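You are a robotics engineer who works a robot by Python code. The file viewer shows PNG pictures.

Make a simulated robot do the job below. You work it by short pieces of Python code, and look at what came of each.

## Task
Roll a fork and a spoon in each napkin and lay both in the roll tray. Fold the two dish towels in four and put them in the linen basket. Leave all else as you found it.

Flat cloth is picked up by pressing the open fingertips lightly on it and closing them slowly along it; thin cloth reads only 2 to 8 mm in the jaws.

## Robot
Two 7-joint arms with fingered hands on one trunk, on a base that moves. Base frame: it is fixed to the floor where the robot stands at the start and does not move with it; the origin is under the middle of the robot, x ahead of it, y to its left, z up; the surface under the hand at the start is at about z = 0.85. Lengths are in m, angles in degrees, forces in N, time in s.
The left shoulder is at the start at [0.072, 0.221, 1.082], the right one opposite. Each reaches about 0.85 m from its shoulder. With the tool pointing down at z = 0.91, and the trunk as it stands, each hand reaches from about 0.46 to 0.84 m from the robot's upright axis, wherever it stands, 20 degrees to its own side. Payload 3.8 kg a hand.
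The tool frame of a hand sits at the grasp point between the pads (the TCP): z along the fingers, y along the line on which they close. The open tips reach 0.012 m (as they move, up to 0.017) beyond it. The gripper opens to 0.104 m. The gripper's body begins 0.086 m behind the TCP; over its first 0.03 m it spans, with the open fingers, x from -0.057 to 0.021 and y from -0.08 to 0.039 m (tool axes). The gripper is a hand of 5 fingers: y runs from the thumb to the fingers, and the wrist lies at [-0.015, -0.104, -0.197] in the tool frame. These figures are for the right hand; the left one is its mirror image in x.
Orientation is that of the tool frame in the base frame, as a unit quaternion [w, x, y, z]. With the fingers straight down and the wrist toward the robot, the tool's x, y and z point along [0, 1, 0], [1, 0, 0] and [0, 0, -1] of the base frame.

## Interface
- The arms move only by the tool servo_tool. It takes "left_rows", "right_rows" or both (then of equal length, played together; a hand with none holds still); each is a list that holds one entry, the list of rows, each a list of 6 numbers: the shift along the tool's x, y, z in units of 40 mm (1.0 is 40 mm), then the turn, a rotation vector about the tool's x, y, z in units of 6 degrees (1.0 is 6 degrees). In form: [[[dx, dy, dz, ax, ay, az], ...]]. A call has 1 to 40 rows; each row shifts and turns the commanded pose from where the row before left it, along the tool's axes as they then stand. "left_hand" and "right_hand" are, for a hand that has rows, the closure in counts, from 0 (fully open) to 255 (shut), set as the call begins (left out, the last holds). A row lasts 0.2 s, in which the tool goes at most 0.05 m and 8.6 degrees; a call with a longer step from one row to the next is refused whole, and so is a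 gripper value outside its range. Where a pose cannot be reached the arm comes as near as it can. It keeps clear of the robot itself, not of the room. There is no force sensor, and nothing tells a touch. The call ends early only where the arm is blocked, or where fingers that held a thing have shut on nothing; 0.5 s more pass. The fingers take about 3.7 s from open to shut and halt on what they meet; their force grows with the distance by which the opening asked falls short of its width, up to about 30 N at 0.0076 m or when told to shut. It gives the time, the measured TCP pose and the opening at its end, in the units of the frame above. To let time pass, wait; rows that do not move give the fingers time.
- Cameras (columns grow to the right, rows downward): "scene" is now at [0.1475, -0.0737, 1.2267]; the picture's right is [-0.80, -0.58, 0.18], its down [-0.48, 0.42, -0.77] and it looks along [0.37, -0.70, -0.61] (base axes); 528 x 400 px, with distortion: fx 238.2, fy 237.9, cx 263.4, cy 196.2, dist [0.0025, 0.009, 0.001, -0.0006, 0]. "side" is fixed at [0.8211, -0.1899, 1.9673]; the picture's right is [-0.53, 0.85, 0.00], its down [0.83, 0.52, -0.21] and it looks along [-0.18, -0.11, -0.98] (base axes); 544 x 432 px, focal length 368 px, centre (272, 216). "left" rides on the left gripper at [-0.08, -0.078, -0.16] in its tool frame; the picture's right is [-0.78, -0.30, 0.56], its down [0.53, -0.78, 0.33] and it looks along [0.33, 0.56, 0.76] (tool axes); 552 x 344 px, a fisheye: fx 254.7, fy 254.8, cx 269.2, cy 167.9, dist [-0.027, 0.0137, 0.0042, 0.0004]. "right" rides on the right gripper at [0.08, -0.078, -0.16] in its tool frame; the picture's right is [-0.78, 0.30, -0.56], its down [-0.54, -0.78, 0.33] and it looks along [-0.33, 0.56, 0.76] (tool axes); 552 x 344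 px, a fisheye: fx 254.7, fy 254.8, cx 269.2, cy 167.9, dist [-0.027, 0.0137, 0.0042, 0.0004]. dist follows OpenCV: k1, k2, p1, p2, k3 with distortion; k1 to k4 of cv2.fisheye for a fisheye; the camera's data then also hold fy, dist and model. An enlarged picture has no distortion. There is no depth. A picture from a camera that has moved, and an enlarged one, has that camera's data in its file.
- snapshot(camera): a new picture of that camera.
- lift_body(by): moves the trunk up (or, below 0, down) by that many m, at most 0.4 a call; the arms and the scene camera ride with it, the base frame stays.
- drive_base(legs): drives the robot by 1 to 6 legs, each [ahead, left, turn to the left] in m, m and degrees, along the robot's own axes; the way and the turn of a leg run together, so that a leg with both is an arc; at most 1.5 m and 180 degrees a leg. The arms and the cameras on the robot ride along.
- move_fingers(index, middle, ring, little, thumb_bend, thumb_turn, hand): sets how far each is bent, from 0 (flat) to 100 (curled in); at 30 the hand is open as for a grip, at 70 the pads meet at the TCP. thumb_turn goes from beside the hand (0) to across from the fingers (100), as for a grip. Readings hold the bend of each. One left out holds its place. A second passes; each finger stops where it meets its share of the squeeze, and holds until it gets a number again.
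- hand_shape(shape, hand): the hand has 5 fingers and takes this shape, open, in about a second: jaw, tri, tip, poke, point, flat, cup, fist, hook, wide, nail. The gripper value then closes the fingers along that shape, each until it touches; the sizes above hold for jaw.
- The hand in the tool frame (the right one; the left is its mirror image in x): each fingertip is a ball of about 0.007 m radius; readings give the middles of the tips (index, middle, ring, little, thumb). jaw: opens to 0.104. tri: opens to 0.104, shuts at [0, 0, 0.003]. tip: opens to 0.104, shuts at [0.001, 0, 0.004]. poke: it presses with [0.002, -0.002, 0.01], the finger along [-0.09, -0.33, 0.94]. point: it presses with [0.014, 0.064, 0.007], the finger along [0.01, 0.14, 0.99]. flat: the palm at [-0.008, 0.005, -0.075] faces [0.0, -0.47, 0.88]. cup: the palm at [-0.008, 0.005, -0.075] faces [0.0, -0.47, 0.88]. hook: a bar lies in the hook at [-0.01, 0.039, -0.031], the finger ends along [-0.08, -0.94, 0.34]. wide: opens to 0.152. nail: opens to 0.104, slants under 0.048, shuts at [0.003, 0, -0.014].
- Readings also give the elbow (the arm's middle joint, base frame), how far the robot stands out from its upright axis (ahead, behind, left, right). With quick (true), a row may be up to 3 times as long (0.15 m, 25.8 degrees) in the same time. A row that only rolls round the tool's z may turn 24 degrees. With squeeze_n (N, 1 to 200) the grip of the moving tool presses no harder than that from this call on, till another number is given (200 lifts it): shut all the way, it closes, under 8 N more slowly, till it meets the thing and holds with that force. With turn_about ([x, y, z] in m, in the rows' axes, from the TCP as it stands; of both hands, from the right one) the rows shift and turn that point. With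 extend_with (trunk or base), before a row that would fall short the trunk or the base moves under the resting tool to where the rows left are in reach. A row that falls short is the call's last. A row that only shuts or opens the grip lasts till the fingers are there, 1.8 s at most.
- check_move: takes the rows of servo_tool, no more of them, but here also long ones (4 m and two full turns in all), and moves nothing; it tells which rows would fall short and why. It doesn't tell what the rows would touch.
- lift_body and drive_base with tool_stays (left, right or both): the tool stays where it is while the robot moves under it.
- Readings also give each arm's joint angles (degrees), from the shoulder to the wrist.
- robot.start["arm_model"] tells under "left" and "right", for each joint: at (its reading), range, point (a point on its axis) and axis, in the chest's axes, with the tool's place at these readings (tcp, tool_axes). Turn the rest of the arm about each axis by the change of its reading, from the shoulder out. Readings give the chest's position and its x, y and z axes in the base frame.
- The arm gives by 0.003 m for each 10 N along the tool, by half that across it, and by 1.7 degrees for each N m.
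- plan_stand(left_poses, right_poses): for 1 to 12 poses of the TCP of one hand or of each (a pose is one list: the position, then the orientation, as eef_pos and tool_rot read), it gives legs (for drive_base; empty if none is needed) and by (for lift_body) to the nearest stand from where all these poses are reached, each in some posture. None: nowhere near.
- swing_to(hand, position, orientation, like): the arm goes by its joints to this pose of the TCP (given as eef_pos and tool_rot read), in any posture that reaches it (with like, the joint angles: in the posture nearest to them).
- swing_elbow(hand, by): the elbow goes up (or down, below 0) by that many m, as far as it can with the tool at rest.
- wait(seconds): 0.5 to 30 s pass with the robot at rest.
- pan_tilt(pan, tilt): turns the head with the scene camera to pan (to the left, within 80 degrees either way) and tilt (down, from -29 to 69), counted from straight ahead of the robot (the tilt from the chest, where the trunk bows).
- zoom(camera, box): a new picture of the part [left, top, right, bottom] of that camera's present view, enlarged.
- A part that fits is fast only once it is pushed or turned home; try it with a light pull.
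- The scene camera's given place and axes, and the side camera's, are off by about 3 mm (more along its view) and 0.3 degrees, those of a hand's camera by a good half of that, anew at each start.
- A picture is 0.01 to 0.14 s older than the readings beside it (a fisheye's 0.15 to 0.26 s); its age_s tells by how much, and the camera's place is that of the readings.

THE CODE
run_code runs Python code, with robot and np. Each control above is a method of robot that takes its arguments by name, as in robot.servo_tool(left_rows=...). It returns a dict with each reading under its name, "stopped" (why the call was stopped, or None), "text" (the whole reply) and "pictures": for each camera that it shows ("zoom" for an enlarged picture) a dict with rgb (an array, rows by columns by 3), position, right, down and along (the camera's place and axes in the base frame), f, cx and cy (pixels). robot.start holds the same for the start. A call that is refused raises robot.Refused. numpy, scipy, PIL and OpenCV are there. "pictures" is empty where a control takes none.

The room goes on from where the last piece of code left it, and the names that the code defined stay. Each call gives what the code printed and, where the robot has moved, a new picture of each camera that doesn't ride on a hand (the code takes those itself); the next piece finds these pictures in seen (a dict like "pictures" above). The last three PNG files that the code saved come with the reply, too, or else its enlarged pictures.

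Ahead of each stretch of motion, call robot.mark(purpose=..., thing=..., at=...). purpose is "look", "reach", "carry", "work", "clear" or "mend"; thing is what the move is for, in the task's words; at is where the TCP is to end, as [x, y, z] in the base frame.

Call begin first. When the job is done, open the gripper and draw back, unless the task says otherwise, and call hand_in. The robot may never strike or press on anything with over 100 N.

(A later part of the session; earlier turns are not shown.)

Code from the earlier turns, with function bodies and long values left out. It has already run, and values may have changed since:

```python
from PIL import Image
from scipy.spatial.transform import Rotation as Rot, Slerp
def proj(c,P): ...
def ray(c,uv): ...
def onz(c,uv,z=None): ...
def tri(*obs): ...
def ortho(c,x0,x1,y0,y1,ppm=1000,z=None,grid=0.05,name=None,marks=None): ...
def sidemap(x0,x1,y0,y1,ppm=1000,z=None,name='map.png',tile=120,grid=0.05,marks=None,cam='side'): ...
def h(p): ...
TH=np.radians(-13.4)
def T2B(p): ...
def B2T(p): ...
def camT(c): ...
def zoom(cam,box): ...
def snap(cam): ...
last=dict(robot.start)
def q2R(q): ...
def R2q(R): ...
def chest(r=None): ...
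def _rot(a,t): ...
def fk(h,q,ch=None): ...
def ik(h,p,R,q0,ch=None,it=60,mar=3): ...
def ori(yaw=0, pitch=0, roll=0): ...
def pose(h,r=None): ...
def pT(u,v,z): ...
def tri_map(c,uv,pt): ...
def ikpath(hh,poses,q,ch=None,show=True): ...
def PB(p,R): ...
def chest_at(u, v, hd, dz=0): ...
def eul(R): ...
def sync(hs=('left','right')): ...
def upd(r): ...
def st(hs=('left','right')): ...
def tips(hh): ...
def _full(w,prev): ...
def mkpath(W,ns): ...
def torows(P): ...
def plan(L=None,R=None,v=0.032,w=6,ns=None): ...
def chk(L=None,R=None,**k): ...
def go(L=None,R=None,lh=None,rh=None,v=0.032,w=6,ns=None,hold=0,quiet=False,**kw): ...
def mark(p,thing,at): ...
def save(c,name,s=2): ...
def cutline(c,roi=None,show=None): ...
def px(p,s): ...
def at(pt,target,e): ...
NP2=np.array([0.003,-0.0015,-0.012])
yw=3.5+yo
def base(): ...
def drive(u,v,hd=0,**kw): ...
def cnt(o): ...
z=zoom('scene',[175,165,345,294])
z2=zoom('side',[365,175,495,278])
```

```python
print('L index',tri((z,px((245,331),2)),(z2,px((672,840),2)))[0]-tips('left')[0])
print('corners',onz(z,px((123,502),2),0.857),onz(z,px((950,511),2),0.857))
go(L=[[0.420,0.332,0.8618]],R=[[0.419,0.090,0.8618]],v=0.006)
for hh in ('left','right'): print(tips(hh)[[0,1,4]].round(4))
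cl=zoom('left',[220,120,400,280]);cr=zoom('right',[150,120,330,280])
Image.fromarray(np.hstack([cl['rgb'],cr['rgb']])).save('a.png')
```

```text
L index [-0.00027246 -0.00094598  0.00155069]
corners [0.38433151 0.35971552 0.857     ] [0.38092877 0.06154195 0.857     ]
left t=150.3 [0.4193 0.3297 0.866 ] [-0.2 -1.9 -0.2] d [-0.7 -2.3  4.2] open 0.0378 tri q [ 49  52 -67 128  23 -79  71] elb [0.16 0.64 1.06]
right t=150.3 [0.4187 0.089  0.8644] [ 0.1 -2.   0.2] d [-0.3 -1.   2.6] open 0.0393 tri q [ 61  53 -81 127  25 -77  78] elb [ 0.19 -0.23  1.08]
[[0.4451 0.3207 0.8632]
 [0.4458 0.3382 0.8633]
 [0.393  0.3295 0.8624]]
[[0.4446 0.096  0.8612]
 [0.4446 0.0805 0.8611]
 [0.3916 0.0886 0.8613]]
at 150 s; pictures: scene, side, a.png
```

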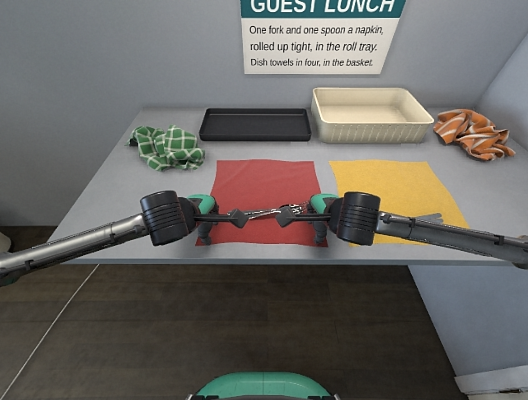

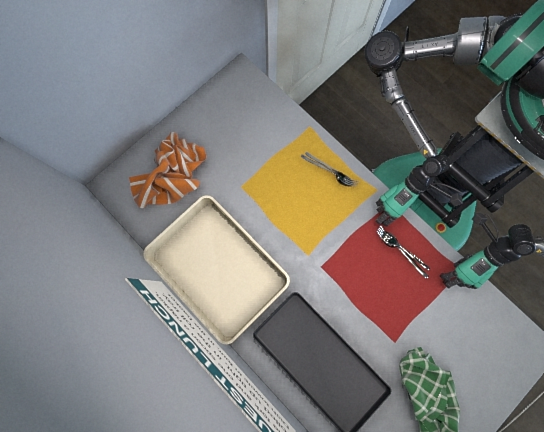

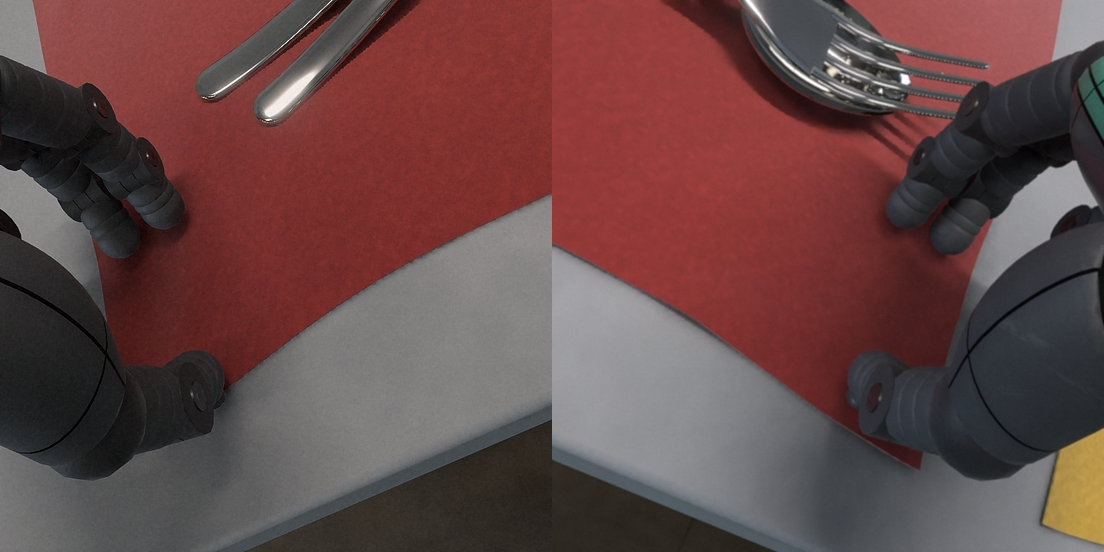

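```python
ZC={'left':0.8640,'right':0.8625}
def hands(box=(150,110,330,280),name='a.png',s=1.0):
    l=[552-box[2]-12,box[1],552-box[0]-12,box[3]]
    cl=zoom('left',l);cr=zoom('right',box)
    a=np.hstack([cl['rgb'],cr['rgb']]);Image.fromarray(a).resize((int(a.shape[1]*s),int(a.shape[0]*s)),Image.LANCZOS).save(name);return cl,cr
mark('work','napkin',[0.52,0.088,0.87])
go(L=[[0.421,None,ZC['left']],[0.436,None,ZC['left']]],R=[[0.420,None,ZC['right']],[0.435,None,ZC['right']]],lh=255,rh=255,ns=[1,9],squeeze_n=7)
for hh in ('left','right'): print(last[hh+'_fingertips'])
_=hands()
z=zoom('scene',[175,165,345,294]);save(z,'c.png',2)
```

```text
left t=152.8 [0.435  0.3298 0.8669] [-0.2 -2.  -0.3] d [-1.  -2.2  2.9] open 0.0 tri q [ 51  52 -68 125  24 -78  70] elb [0.17 0.64 1.06]
right t=152.8 [0.4346 0.089  0.8651] [ 0.1 -2.1  0.1] d [-0.4 -1.   2.6] open 0.0 tri q [ 62  52 -80 124  26 -76  77] elb [ 0.19 -0.23  1.09]
[[-0.009, 0.0017, 0.0044], [0.0086, 0.0023, 0.0052], [0.0251, -0.007, -0.0593], [0.0359, -0.0077, -0.0649], [-0.0001, -0.0087, 0.0041]]
[[0.0082, 0.0033, 0.0043], [-0.009, 0.0025, 0.0058], [-0.0248, -0.0072, -0.0593], [-0.0355, -0.0083, -0.0654], [0.0013, -0.0081, 0.0031]]
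at 153 s; pictures: scene, side, a.png, c.png
```

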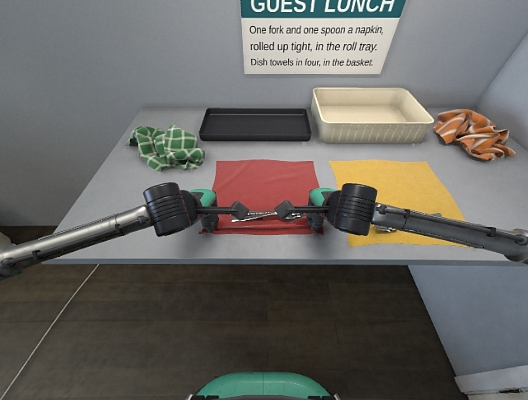

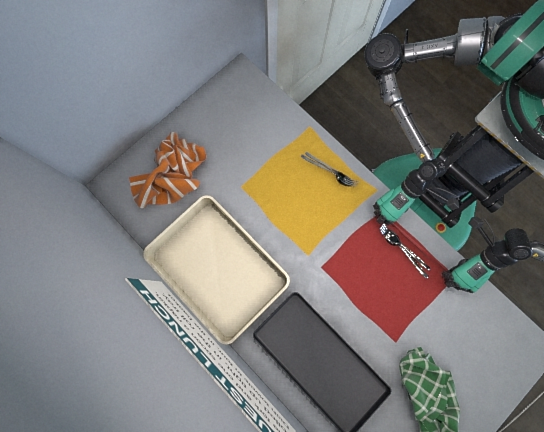

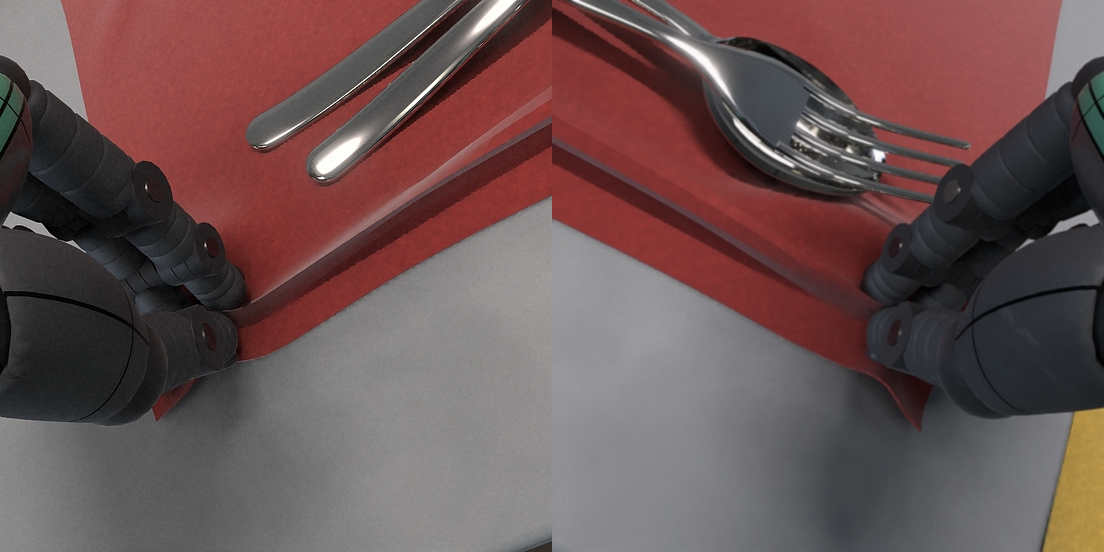

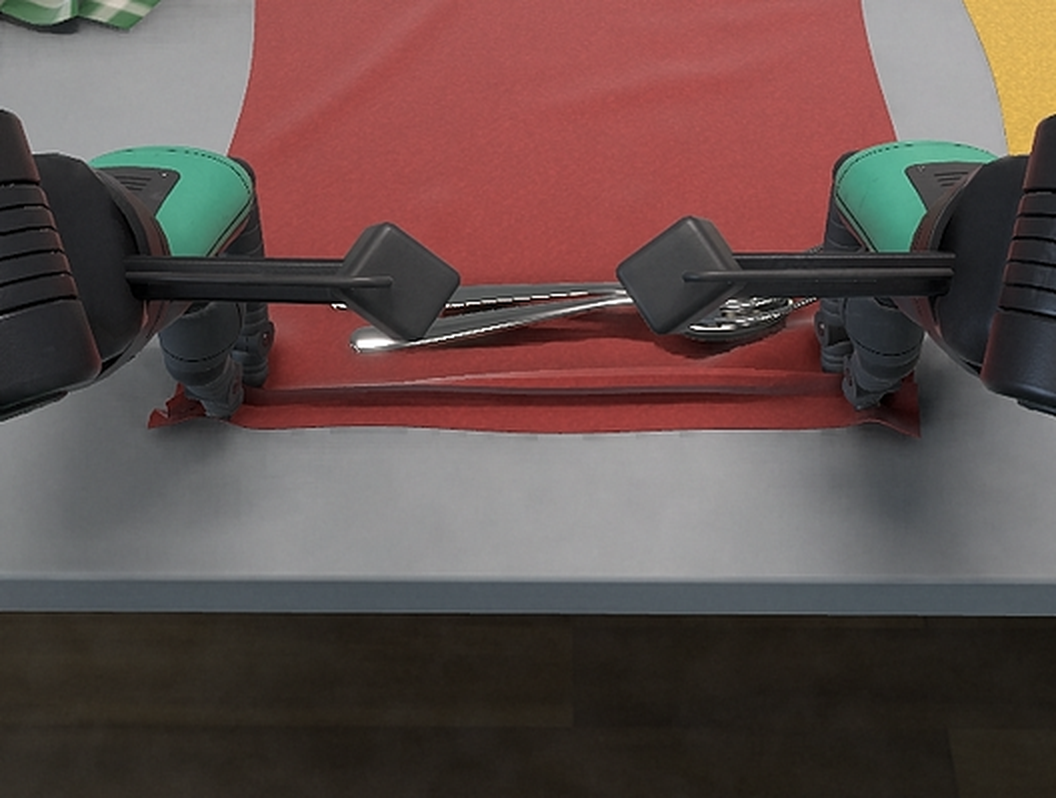

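```python
go(L=[[0.434,0.333,0.897]],R=[[0.433,0.088,0.8955]],lh=255,rh=255,v=0.007,squeeze_n=15)
for hh in ('left','right'): print(last[hh+'_fingertips'])
_=hands((60,60,330,300))
z=zoom('scene',[175,165,345,294]);save(z,'c.png',1.5)
z2=zoom('side',[360,200,470,287]);save(z2,'b.png',1.5)
```

```text
left t=154.2 [0.434  0.3307 0.8977] [-0.2 -2.  -0.1] d [-0.  -2.3  0.7] open 0.0 tri q [ 53  52 -66 128  28 -82  69] elb [0.18 0.64 1.07]
right t=154.2 [0.4334 0.0868 0.8955] [ 0.1 -2.1  0.1] d [ 0.4 -1.2  0. ] open 0.0 tri q [ 66  53 -79 127  30 -79  76] elb [ 0.2  -0.23  1.1 ]
[[-0.0094, 0.0033, 0.0039], [0.0106, 0.0, 0.0033], [0.0245, -0.0046, -0.0647], [0.0371, -0.0047, -0.0705], [-0.0004, -0.0065, 0.0034]]
[[0.0106, 0.0037, 0.0041], [-0.0063, 0.0006, 0.0048], [-0.0255, -0.0044, -0.0658], [-0.0372, -0.0046, -0.0703], [0.0028, -0.0061, 0.0042]]
at 154 s; pictures: scene, side, a.png, c.png, b.png
```

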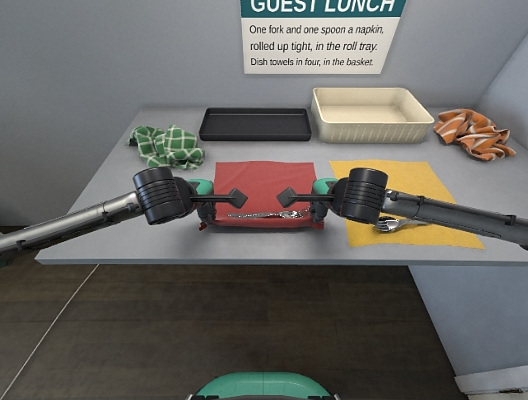

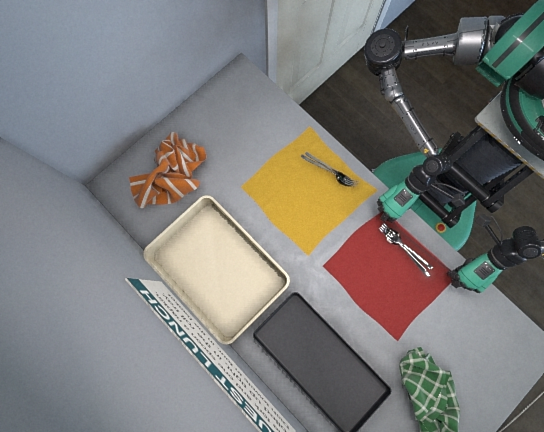

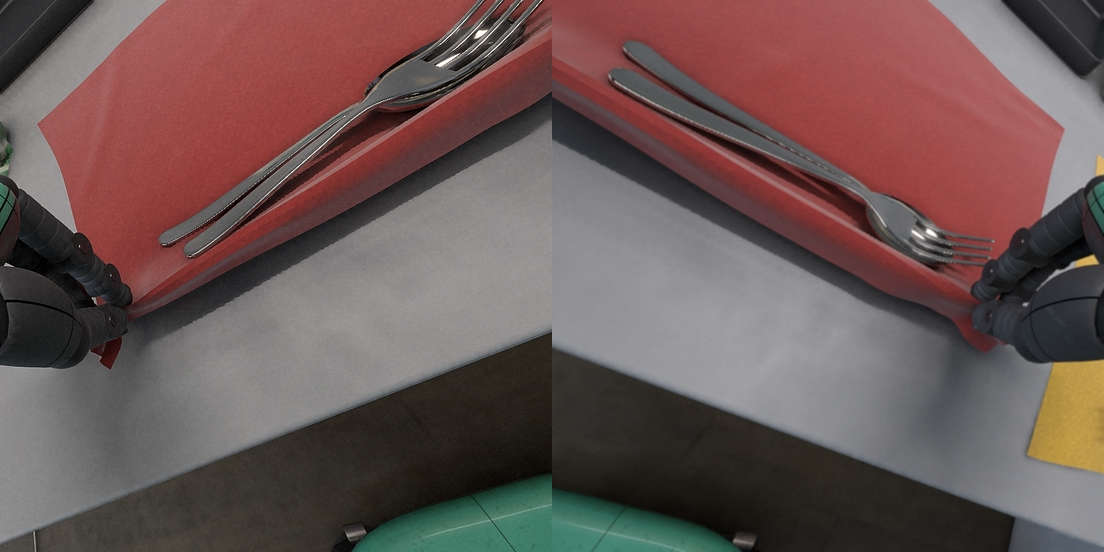

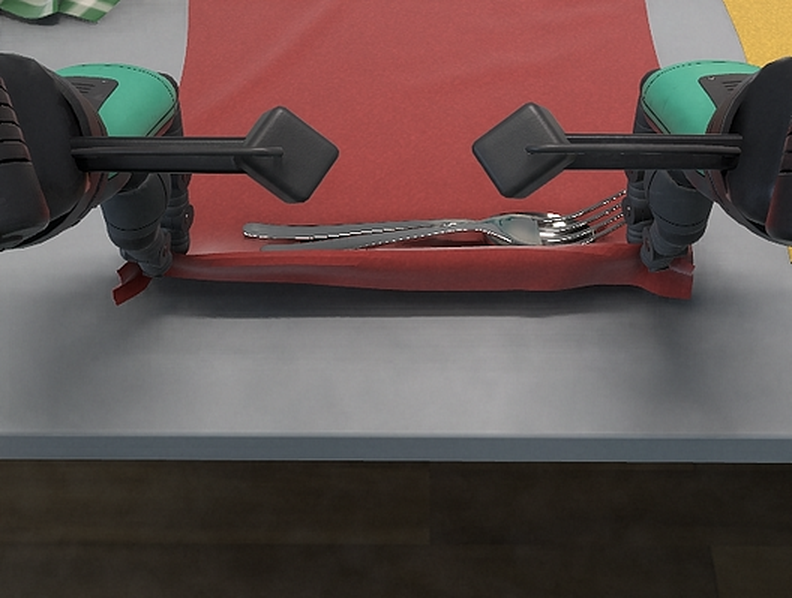

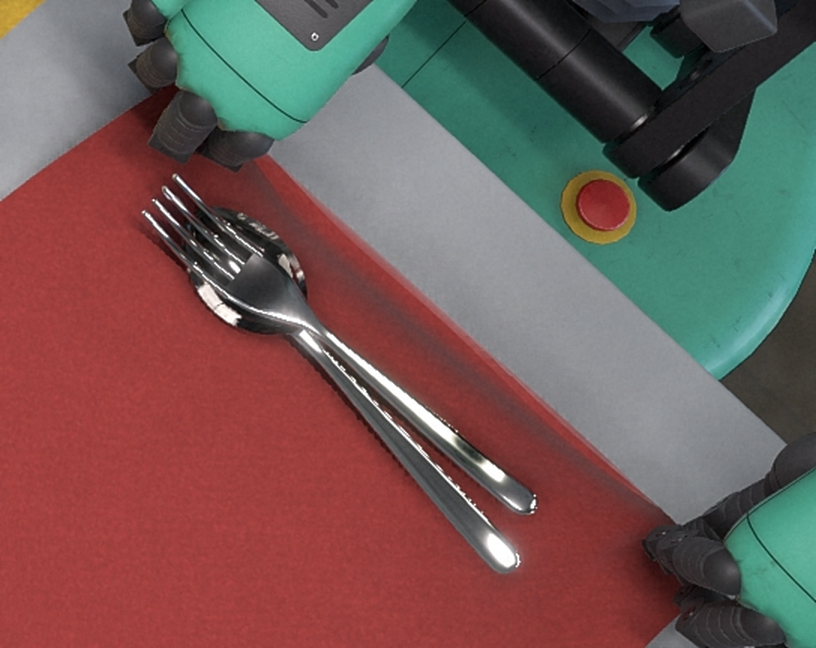

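```python
go(L=[[0.45,0.333,0.913,0,5],[0.49,0.333,0.912,0,18]],R=[[0.449,0.087,0.9115,0,5],[0.489,0.087,0.9105,0,18]],v=0.009,w=3)
_=hands((60,60,330,300))
z=zoom('scene',[175,145,345,274]);save(z,'c.png',1.5)
z2=zoom('side',[350,200,470,295]);save(z2,'b.png',1.5)
```

```text
left t=156.5 [0.4898 0.331  0.9126] [-0.1 17.8 -0.1] d [-0.2 -2.   0.6] open 0.0 tri q [ 64  39 -61 101  52 -90  52] elb [0.23 0.59 1.08]
right t=156.5 [0.4891 0.0859 0.9106] [ 0.1 17.9  0.1] d [ 0.1 -1.1  0.1] open 0.0 tri q [ 73  41 -72 101  58 -84  56] elb [ 0.25 -0.19  1.11]
at 157 s; pictures: scene, side, a.png, c.png, b.png
```

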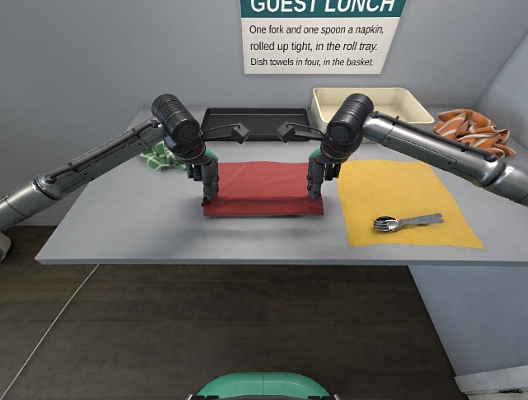

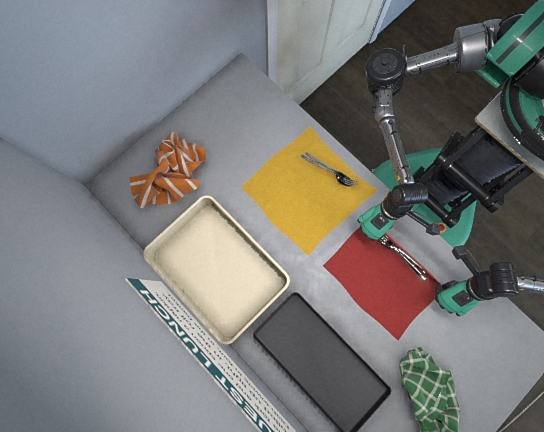

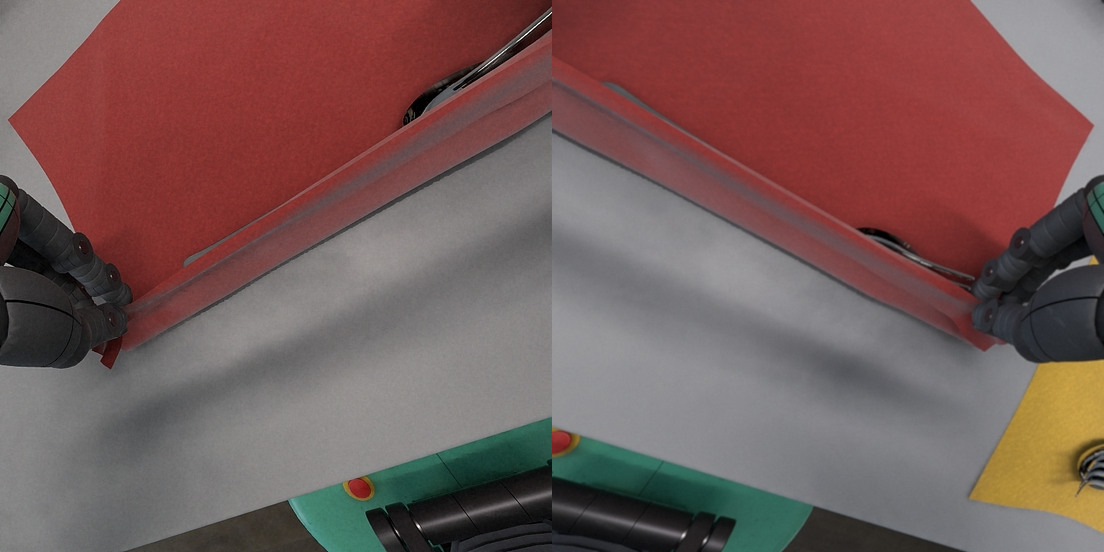

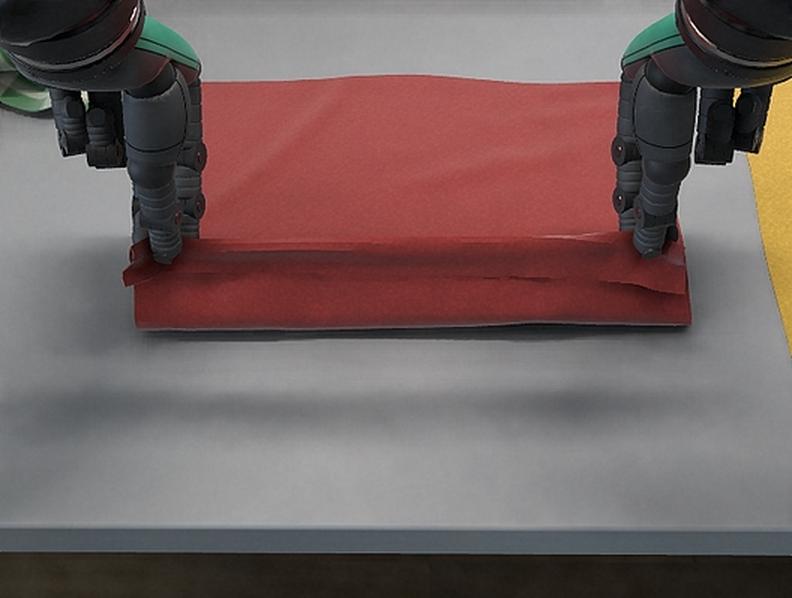

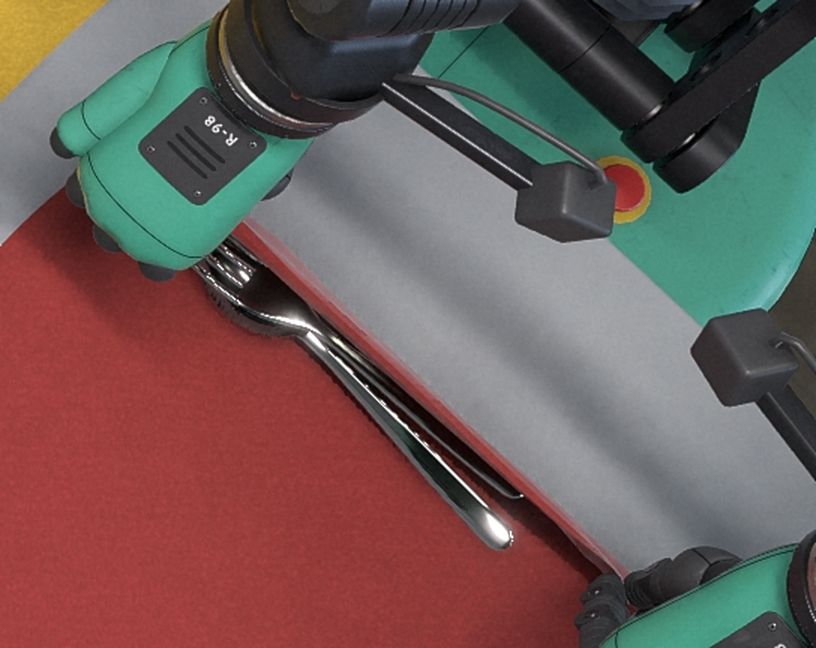

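```python
go(L=[[0.515,0.332,0.903,0,27],[0.532,0.331,0.887,0,33]],R=[[0.514,0.085,0.904,0,27],[0.531,0.083,0.894,0,33]],v=0.008,w=3)
_=hands((60,60,330,300))
z=zoom('scene',[185,145,345,266]);save(z,'c.png',1.5)
z2=zoom('side',[340,205,460,300]);save(z2,'b.png',1.5)
```

```text
left t=158.7 [0.532  0.3283 0.8886] [-0.2 32.8 -0.2] d [-0.  -2.7  1.6] open 0.0 tri q [ 70  24 -61  69  59 -94  37] elb [0.28 0.52 1.09]
right t=158.7 [0.531  0.0828 0.894 ] [ 0.3 33.   0.1] d [-0.  -0.2  0. ] open 0.0 tri q [ 77  27 -73  70  69 -89  40] elb [ 0.28 -0.12  1.11]
at 159 s; pictures: scene, side, a.png, c.png, b.png
```

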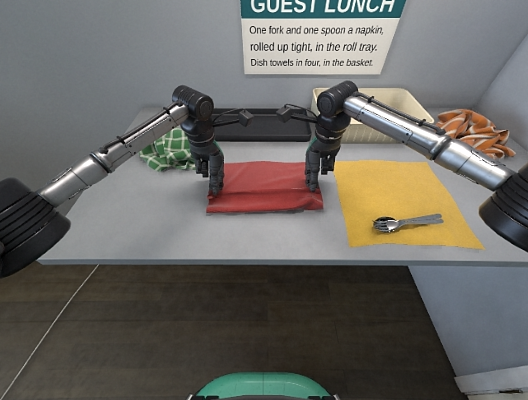

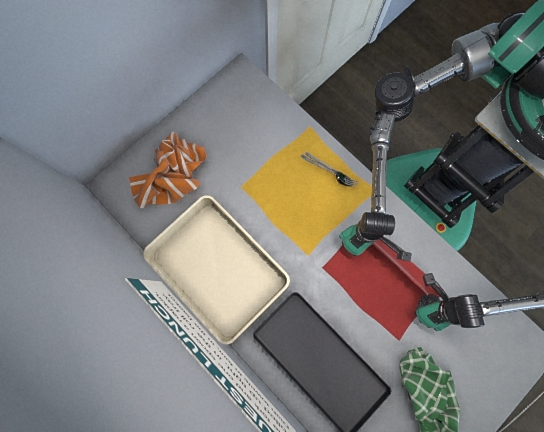

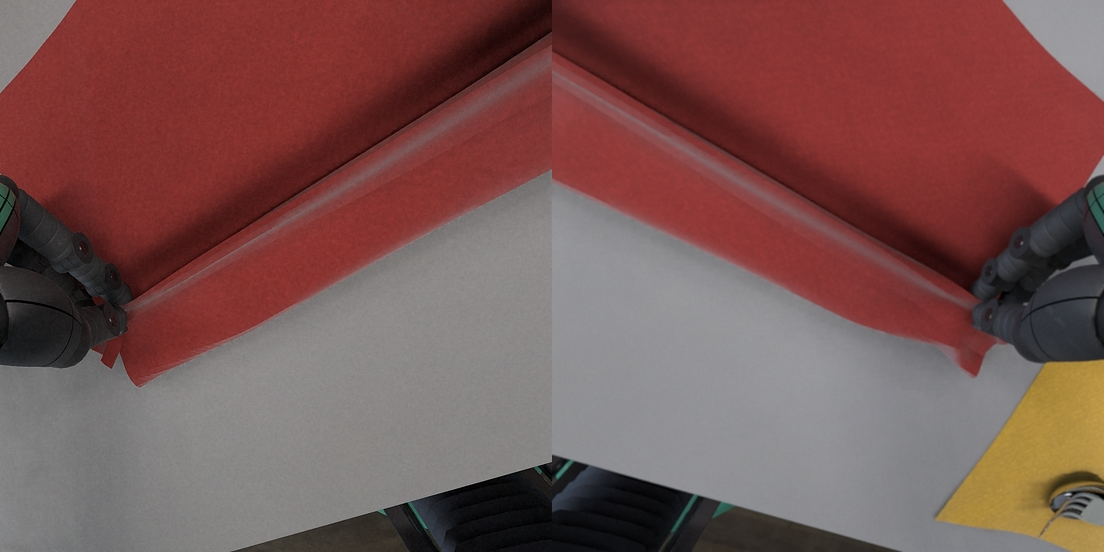

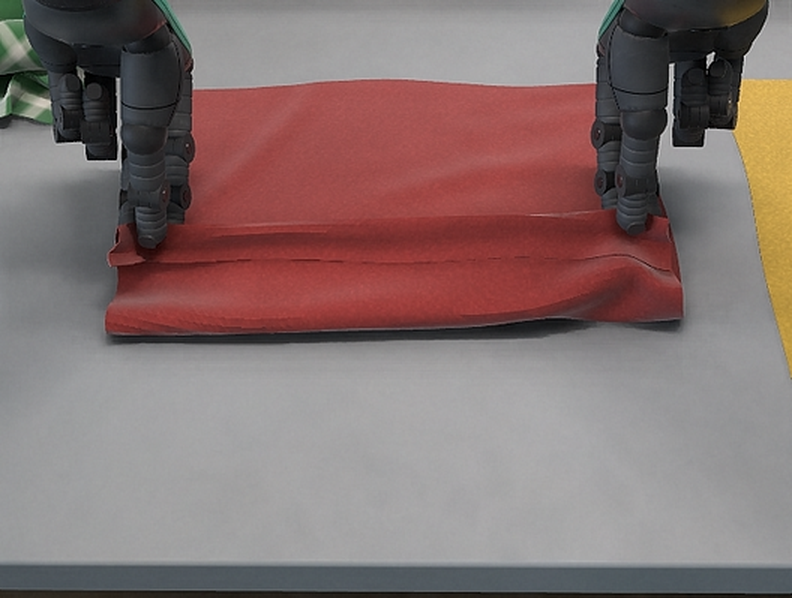

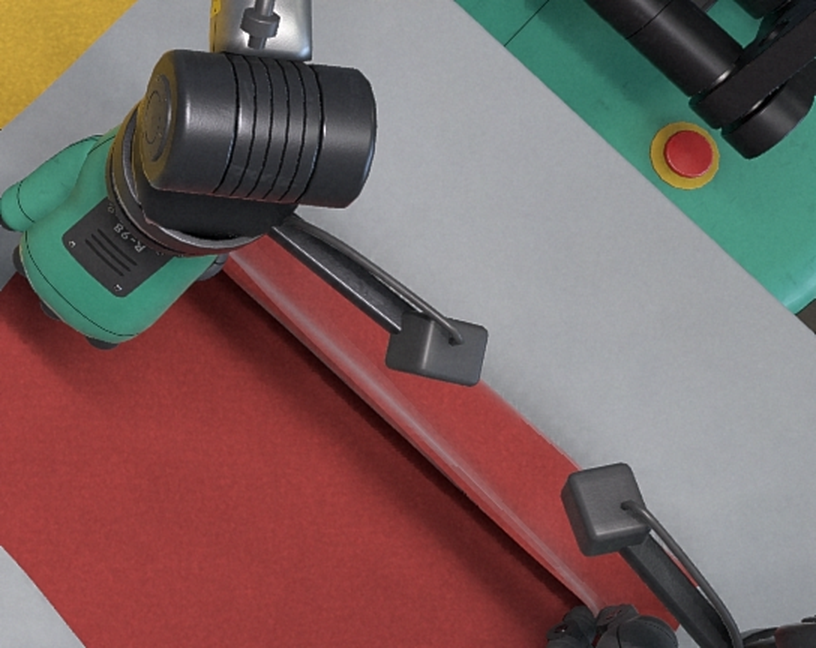

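```python
mark('clear','napkin',[0.6,0.085,0.93])
go(L=[[0.536,0.331,0.887,0,30]],R=[[0.535,0.083,0.893,0,30]],lh=cnt(0.036),rh=cnt(0.036),ns=[5],squeeze_n=30,quiet=True)
mark('reach','napkin',[0.645,0.085,0.865])
go(L=[[0.555,0.331,0.915,0,20],[0.62,0.328,0.92,0,3]],R=[[0.554,0.083,0.919,0,20],[0.62,0.083,0.92,0,3]],v=[0.012,0.02],w=4.5)
_=hands((60,60,330,340))
z=zoom('scene',[185,145,345,266]);save(z,'c.png',1.5)
m=sidemap(0.42,0.74,0.0,0.40,ppm=2200,tile=92,name='m2.png',z=0.862,grid=0.02)
```

```text
left t=162.2 [0.6201 0.3269 0.9207] [0.1 3.  0.2] d [ 0.1 -1.1  0.7] open 0.0359 tri q [ 70  28 -63  78  42 -74  44] elb [0.27 0.54 1.09]
right t=162.2 [0.6202 0.0823 0.9198] [ 0.2  3.1 -0. ] d [ 0.2 -0.7 -0.2] open 0.0357 tri q [ 76  32 -73  79  48 -69  48] elb [ 0.27 -0.14  1.11]
at 163 s; pictures: scene, side, a.png, c.png, m2.png
```

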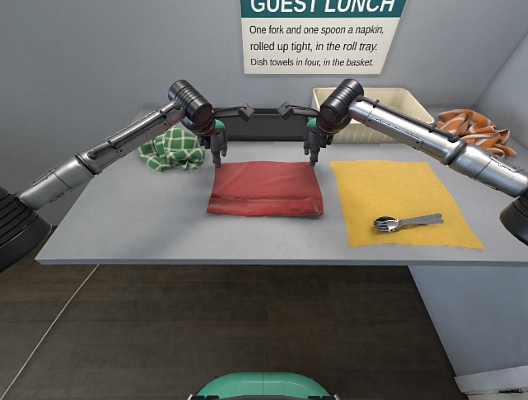

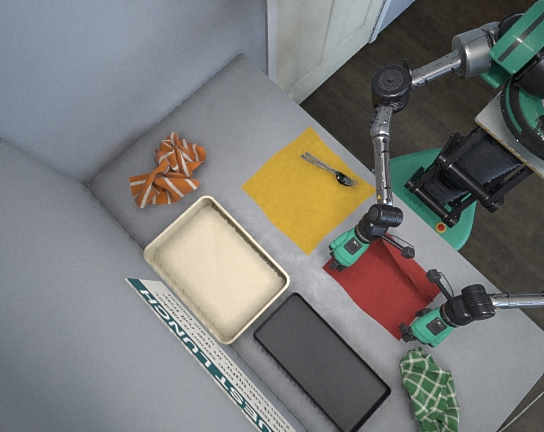

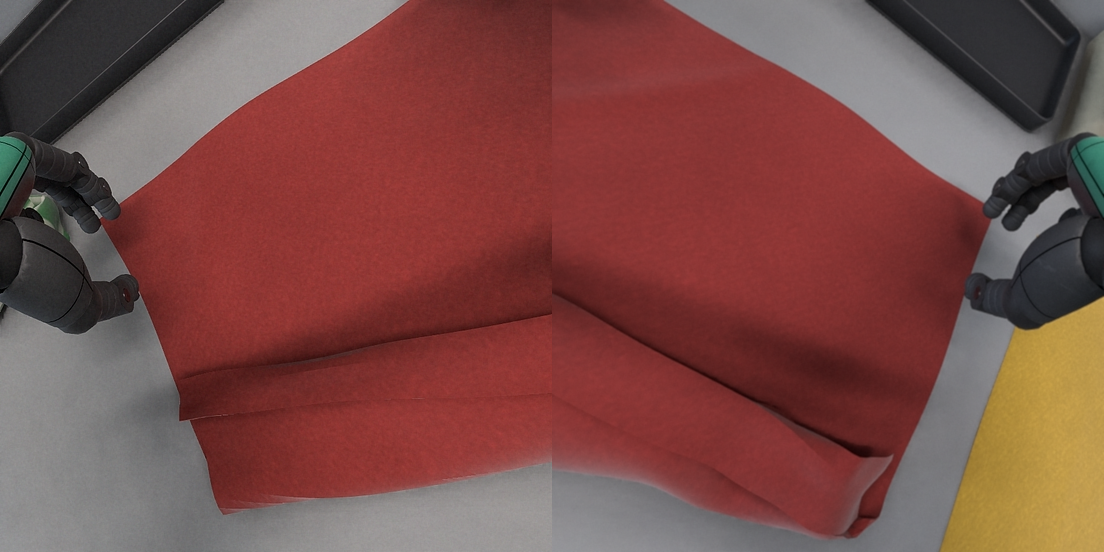

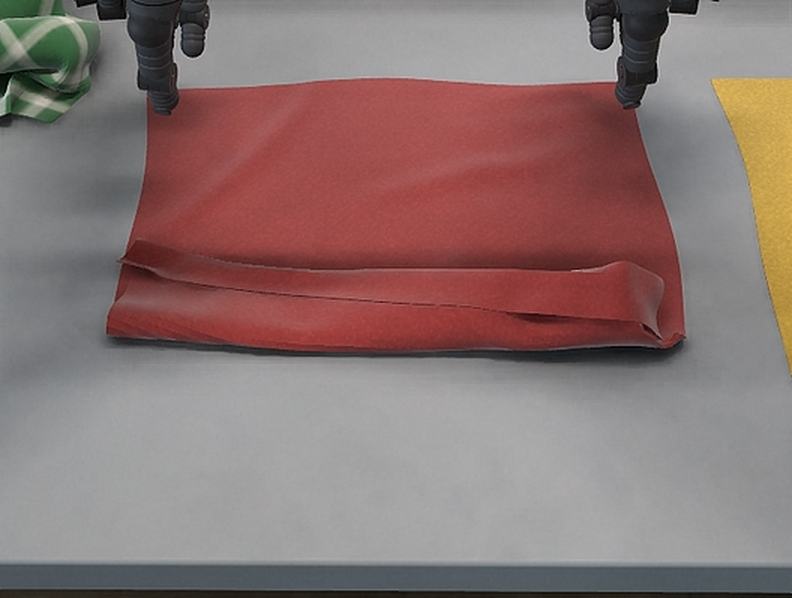

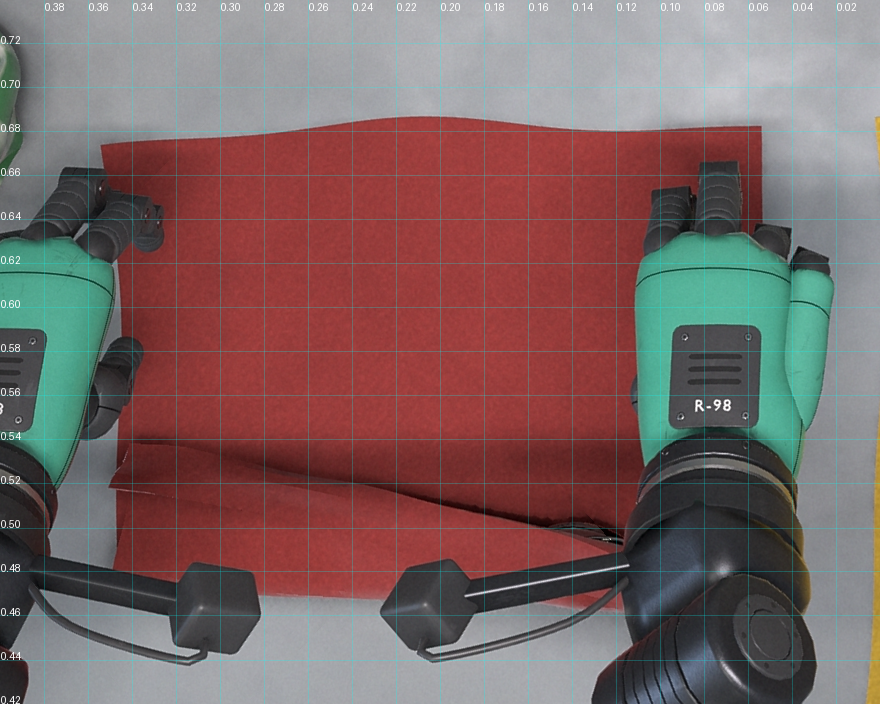

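```python
go(L=[[0.644,0.326,0.885,0,-2],[0.647,0.326,ZC['left'],0,-2]],R=[[0.651,0.088,0.885,0,-2],[0.654,0.088,ZC['right'],0,-2]],lh=cnt(0.029),rh=cnt(0.029),v=[0.016,0.006])
_=hands(name='b.png')
mark('work','napkin',[0.42,0.088,0.87])
go(L=[[0.636]],R=[[0.643]],lh=255,rh=255,ns=[8],squeeze_n=7)
for hh in ('left','right'): print(last[hh+'_fingertips'])
_=hands()
```

```text
left t=165.0 [0.6476 0.3248 0.8678] [ 0.  -2.1 -0.1] d [ 0.6 -1.2  3.8] open 0.0298 tri q [ 66  25 -65  71  34 -62  46] elb [0.27 0.53 1.07]
right t=165.0 [0.6535 0.087  0.8642] [ 0.1 -2.2  0. ] d [-0.5 -1.   1.7] open 0.0288 tri q [ 73  26 -77  68  41 -57  50] elb [ 0.28 -0.12  1.09]
left t=169.5 [0.6378 0.324  0.8677] [ 0.  -2.4 -0.1] d [ 1.8 -2.   3.7] open 0.0 tri q [ 66  27 -66  74  34 -62  48] elb [0.26 0.54 1.07]
right t=169.5 [0.643 0.086 0.864] [ 0.  -2.2  0. ] d [-0.  -2.   1.5] open 0.0 tri q [ 72  28 -76  72  40 -58  52] elb [ 0.27 -0.13  1.09]
[[-0.0088, 0.004, 0.0042], [0.009, -0.0004, 0.0038], [0.0262, -0.0054, -0.065], [0.0367, -0.0063, -0.0696], [-0.0009, -0.0029, 0.0031]]
[[0.0074, 0.0023, 0.0037], [-0.0082, 0.0026, 0.0033], [-0.0245, -0.0037, -0.0641], [-0.0376, -0.006, -0.0694], [0.0001, -0.0024, 0.0026]]
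at 170 s; pictures: scene, side, b.png, a.png
```

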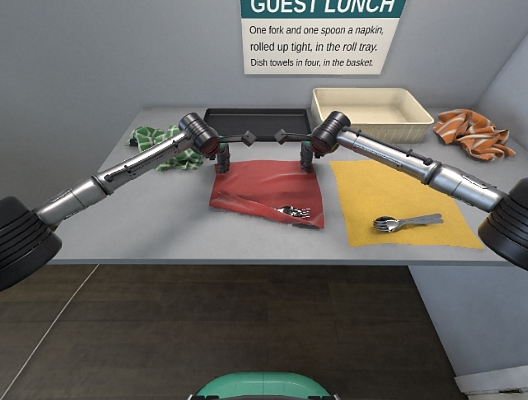

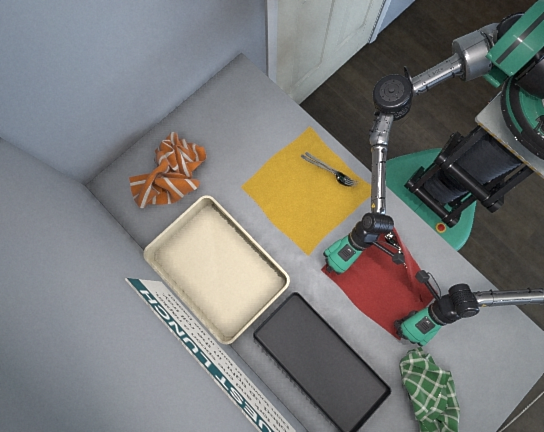

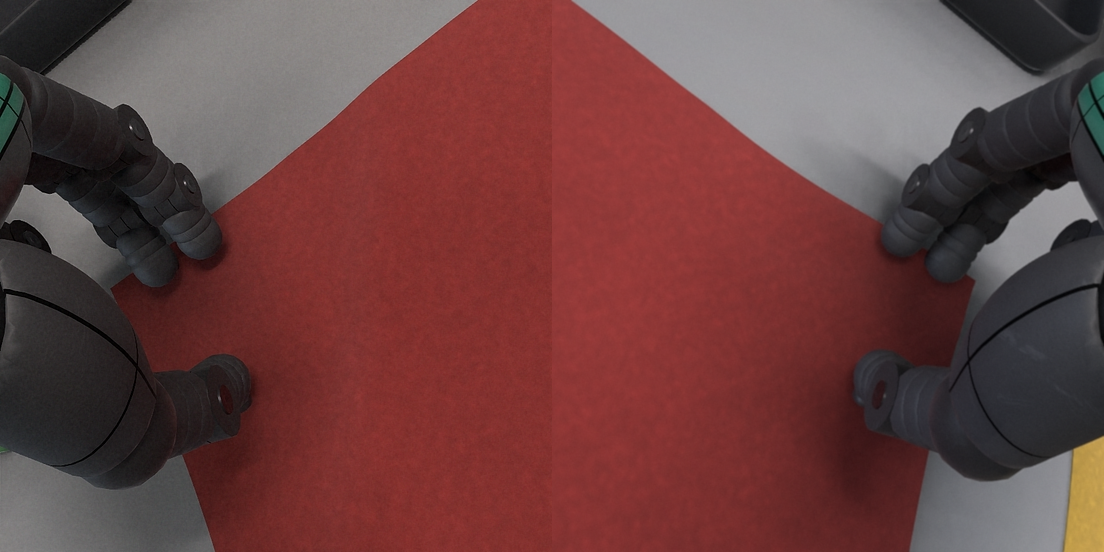

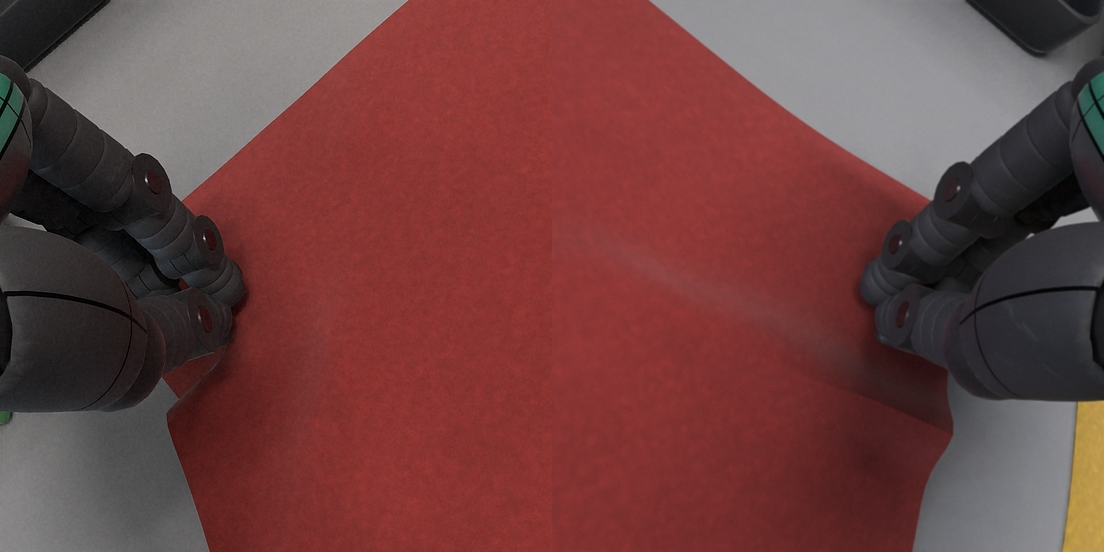

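```python
z=zoom('scene',[185,135,345,256]);save(z,'c.png',2)
m=sidemap(0.42,0.74,0.0,0.40,ppm=2200,tile=92,name='m2.png',z=0.862,grid=0.02)
_=hands((60,60,380,344))
```

```text
at 170 s; pictures: c.png, m2.png, a.png
```

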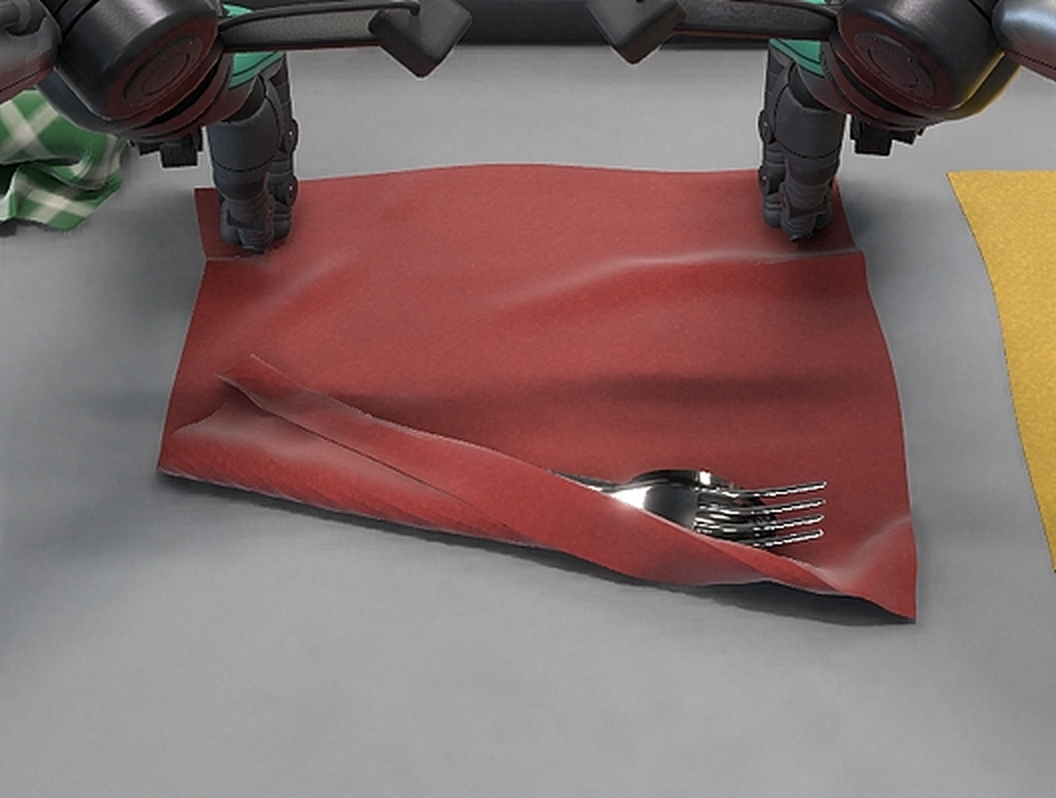

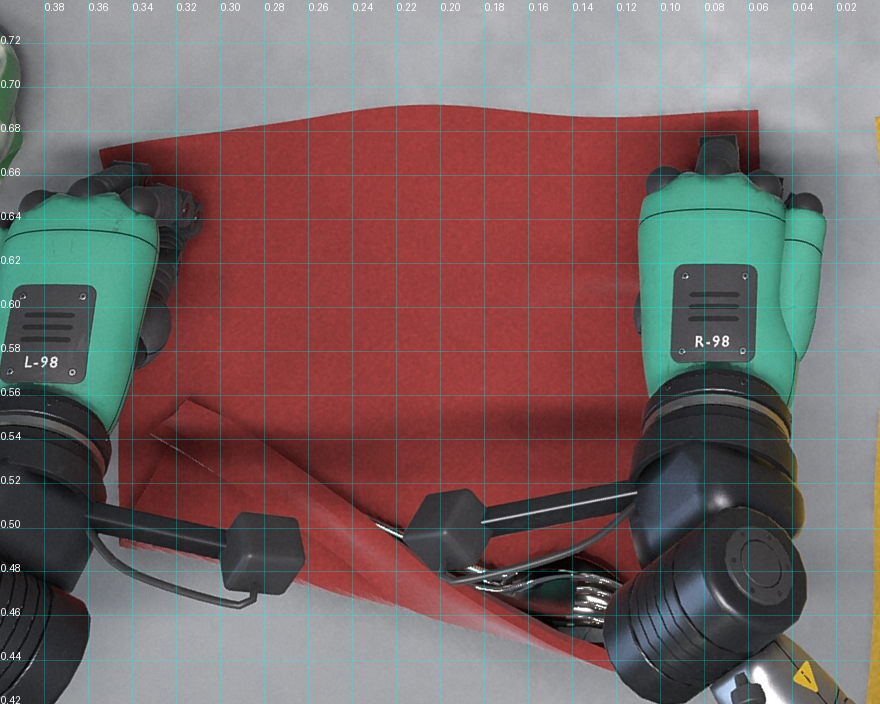

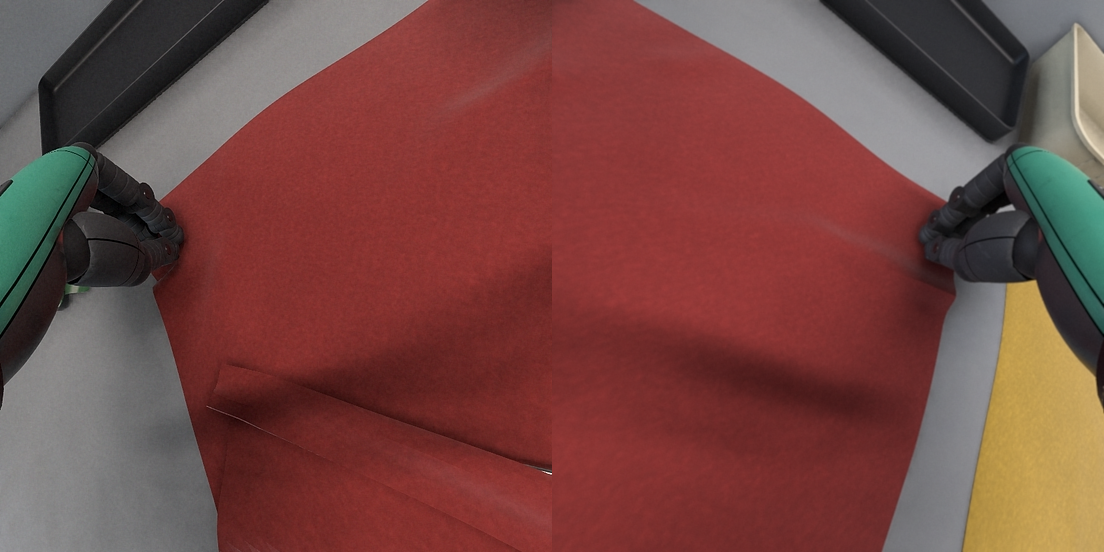

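```python
r=upd(robot.wait(seconds=2))
z=zoom('scene',[185,135,345,256]);save(z,'c.png',2)
```

```text
at 172 s; pictures: scene, side, c.png
```

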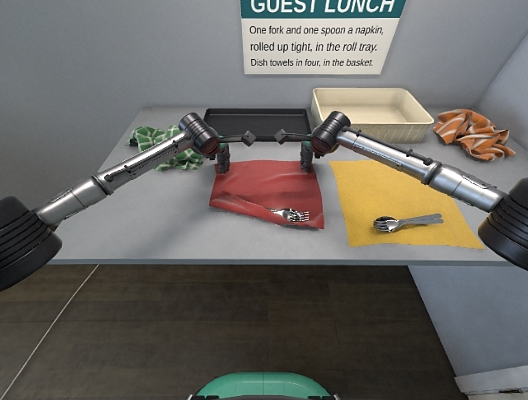

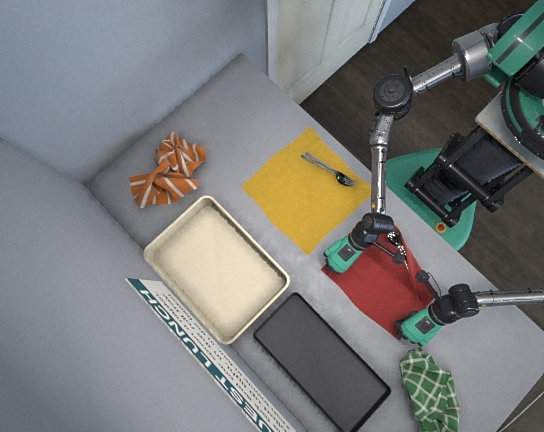

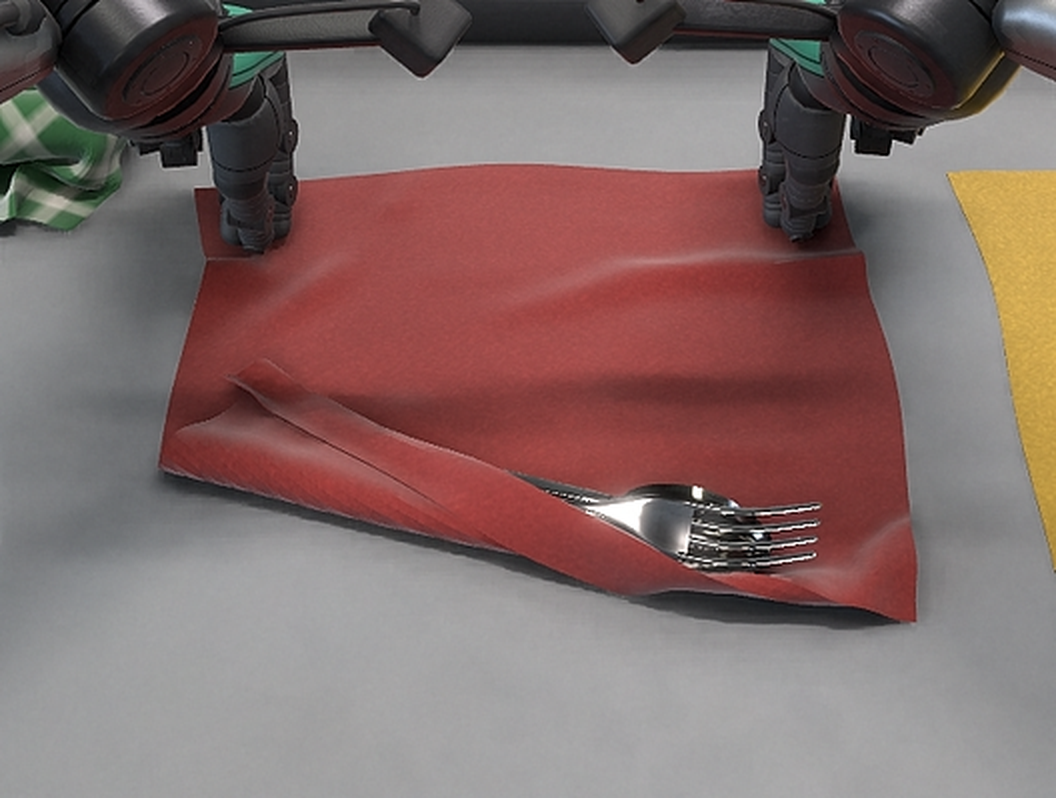

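```python
ZC={'left':0.8655,'right':0.8625}
mark('mend','napkin',[0.43,0.076,0.863])
go(L=[[0.632,0.326,0.895,0,0],[0.53,0.332,0.905,0,0],[0.517,0.333,0.885,0,0],[0.515,0.333,0.869,0,0]],
   R=[[0.635,0.085,0.895,0,-1],[0.46,0.074,0.915,0,-1],[0.43,0.075,0.888,0,-1],[0.429,0.075,ZC['right'],0,-1]],lh=cnt(0.008),rh=cnt(0.034),v=[0.02,0.035,0.018,0.009],squeeze_n=30)
cr=zoom('right',[60,60,380,344]);save(cr,'a.png',1.5)
z=zoom('scene',[185,135,345,256]);save(z,'c.png',2)
```

```text
left t=174.6 [0.5153 0.3315 0.8695] [ 0.  -0.2  0. ] d [ 0.3 -1.5  0.5] open 0.0097 tri q [ 57  43 -66 107  31 -74  60] elb [0.21 0.61 1.06]
right t=174.6 [0.429  0.0737 0.8642] [-0.1 -1.1  0. ] d [-0.  -1.3  1.7] open 0.0334 tri q [ 62  55 -80 126  28 -75  76] elb [ 0.18 -0.24  1.09]
at 175 s; pictures: scene, side, a.png, c.png
```

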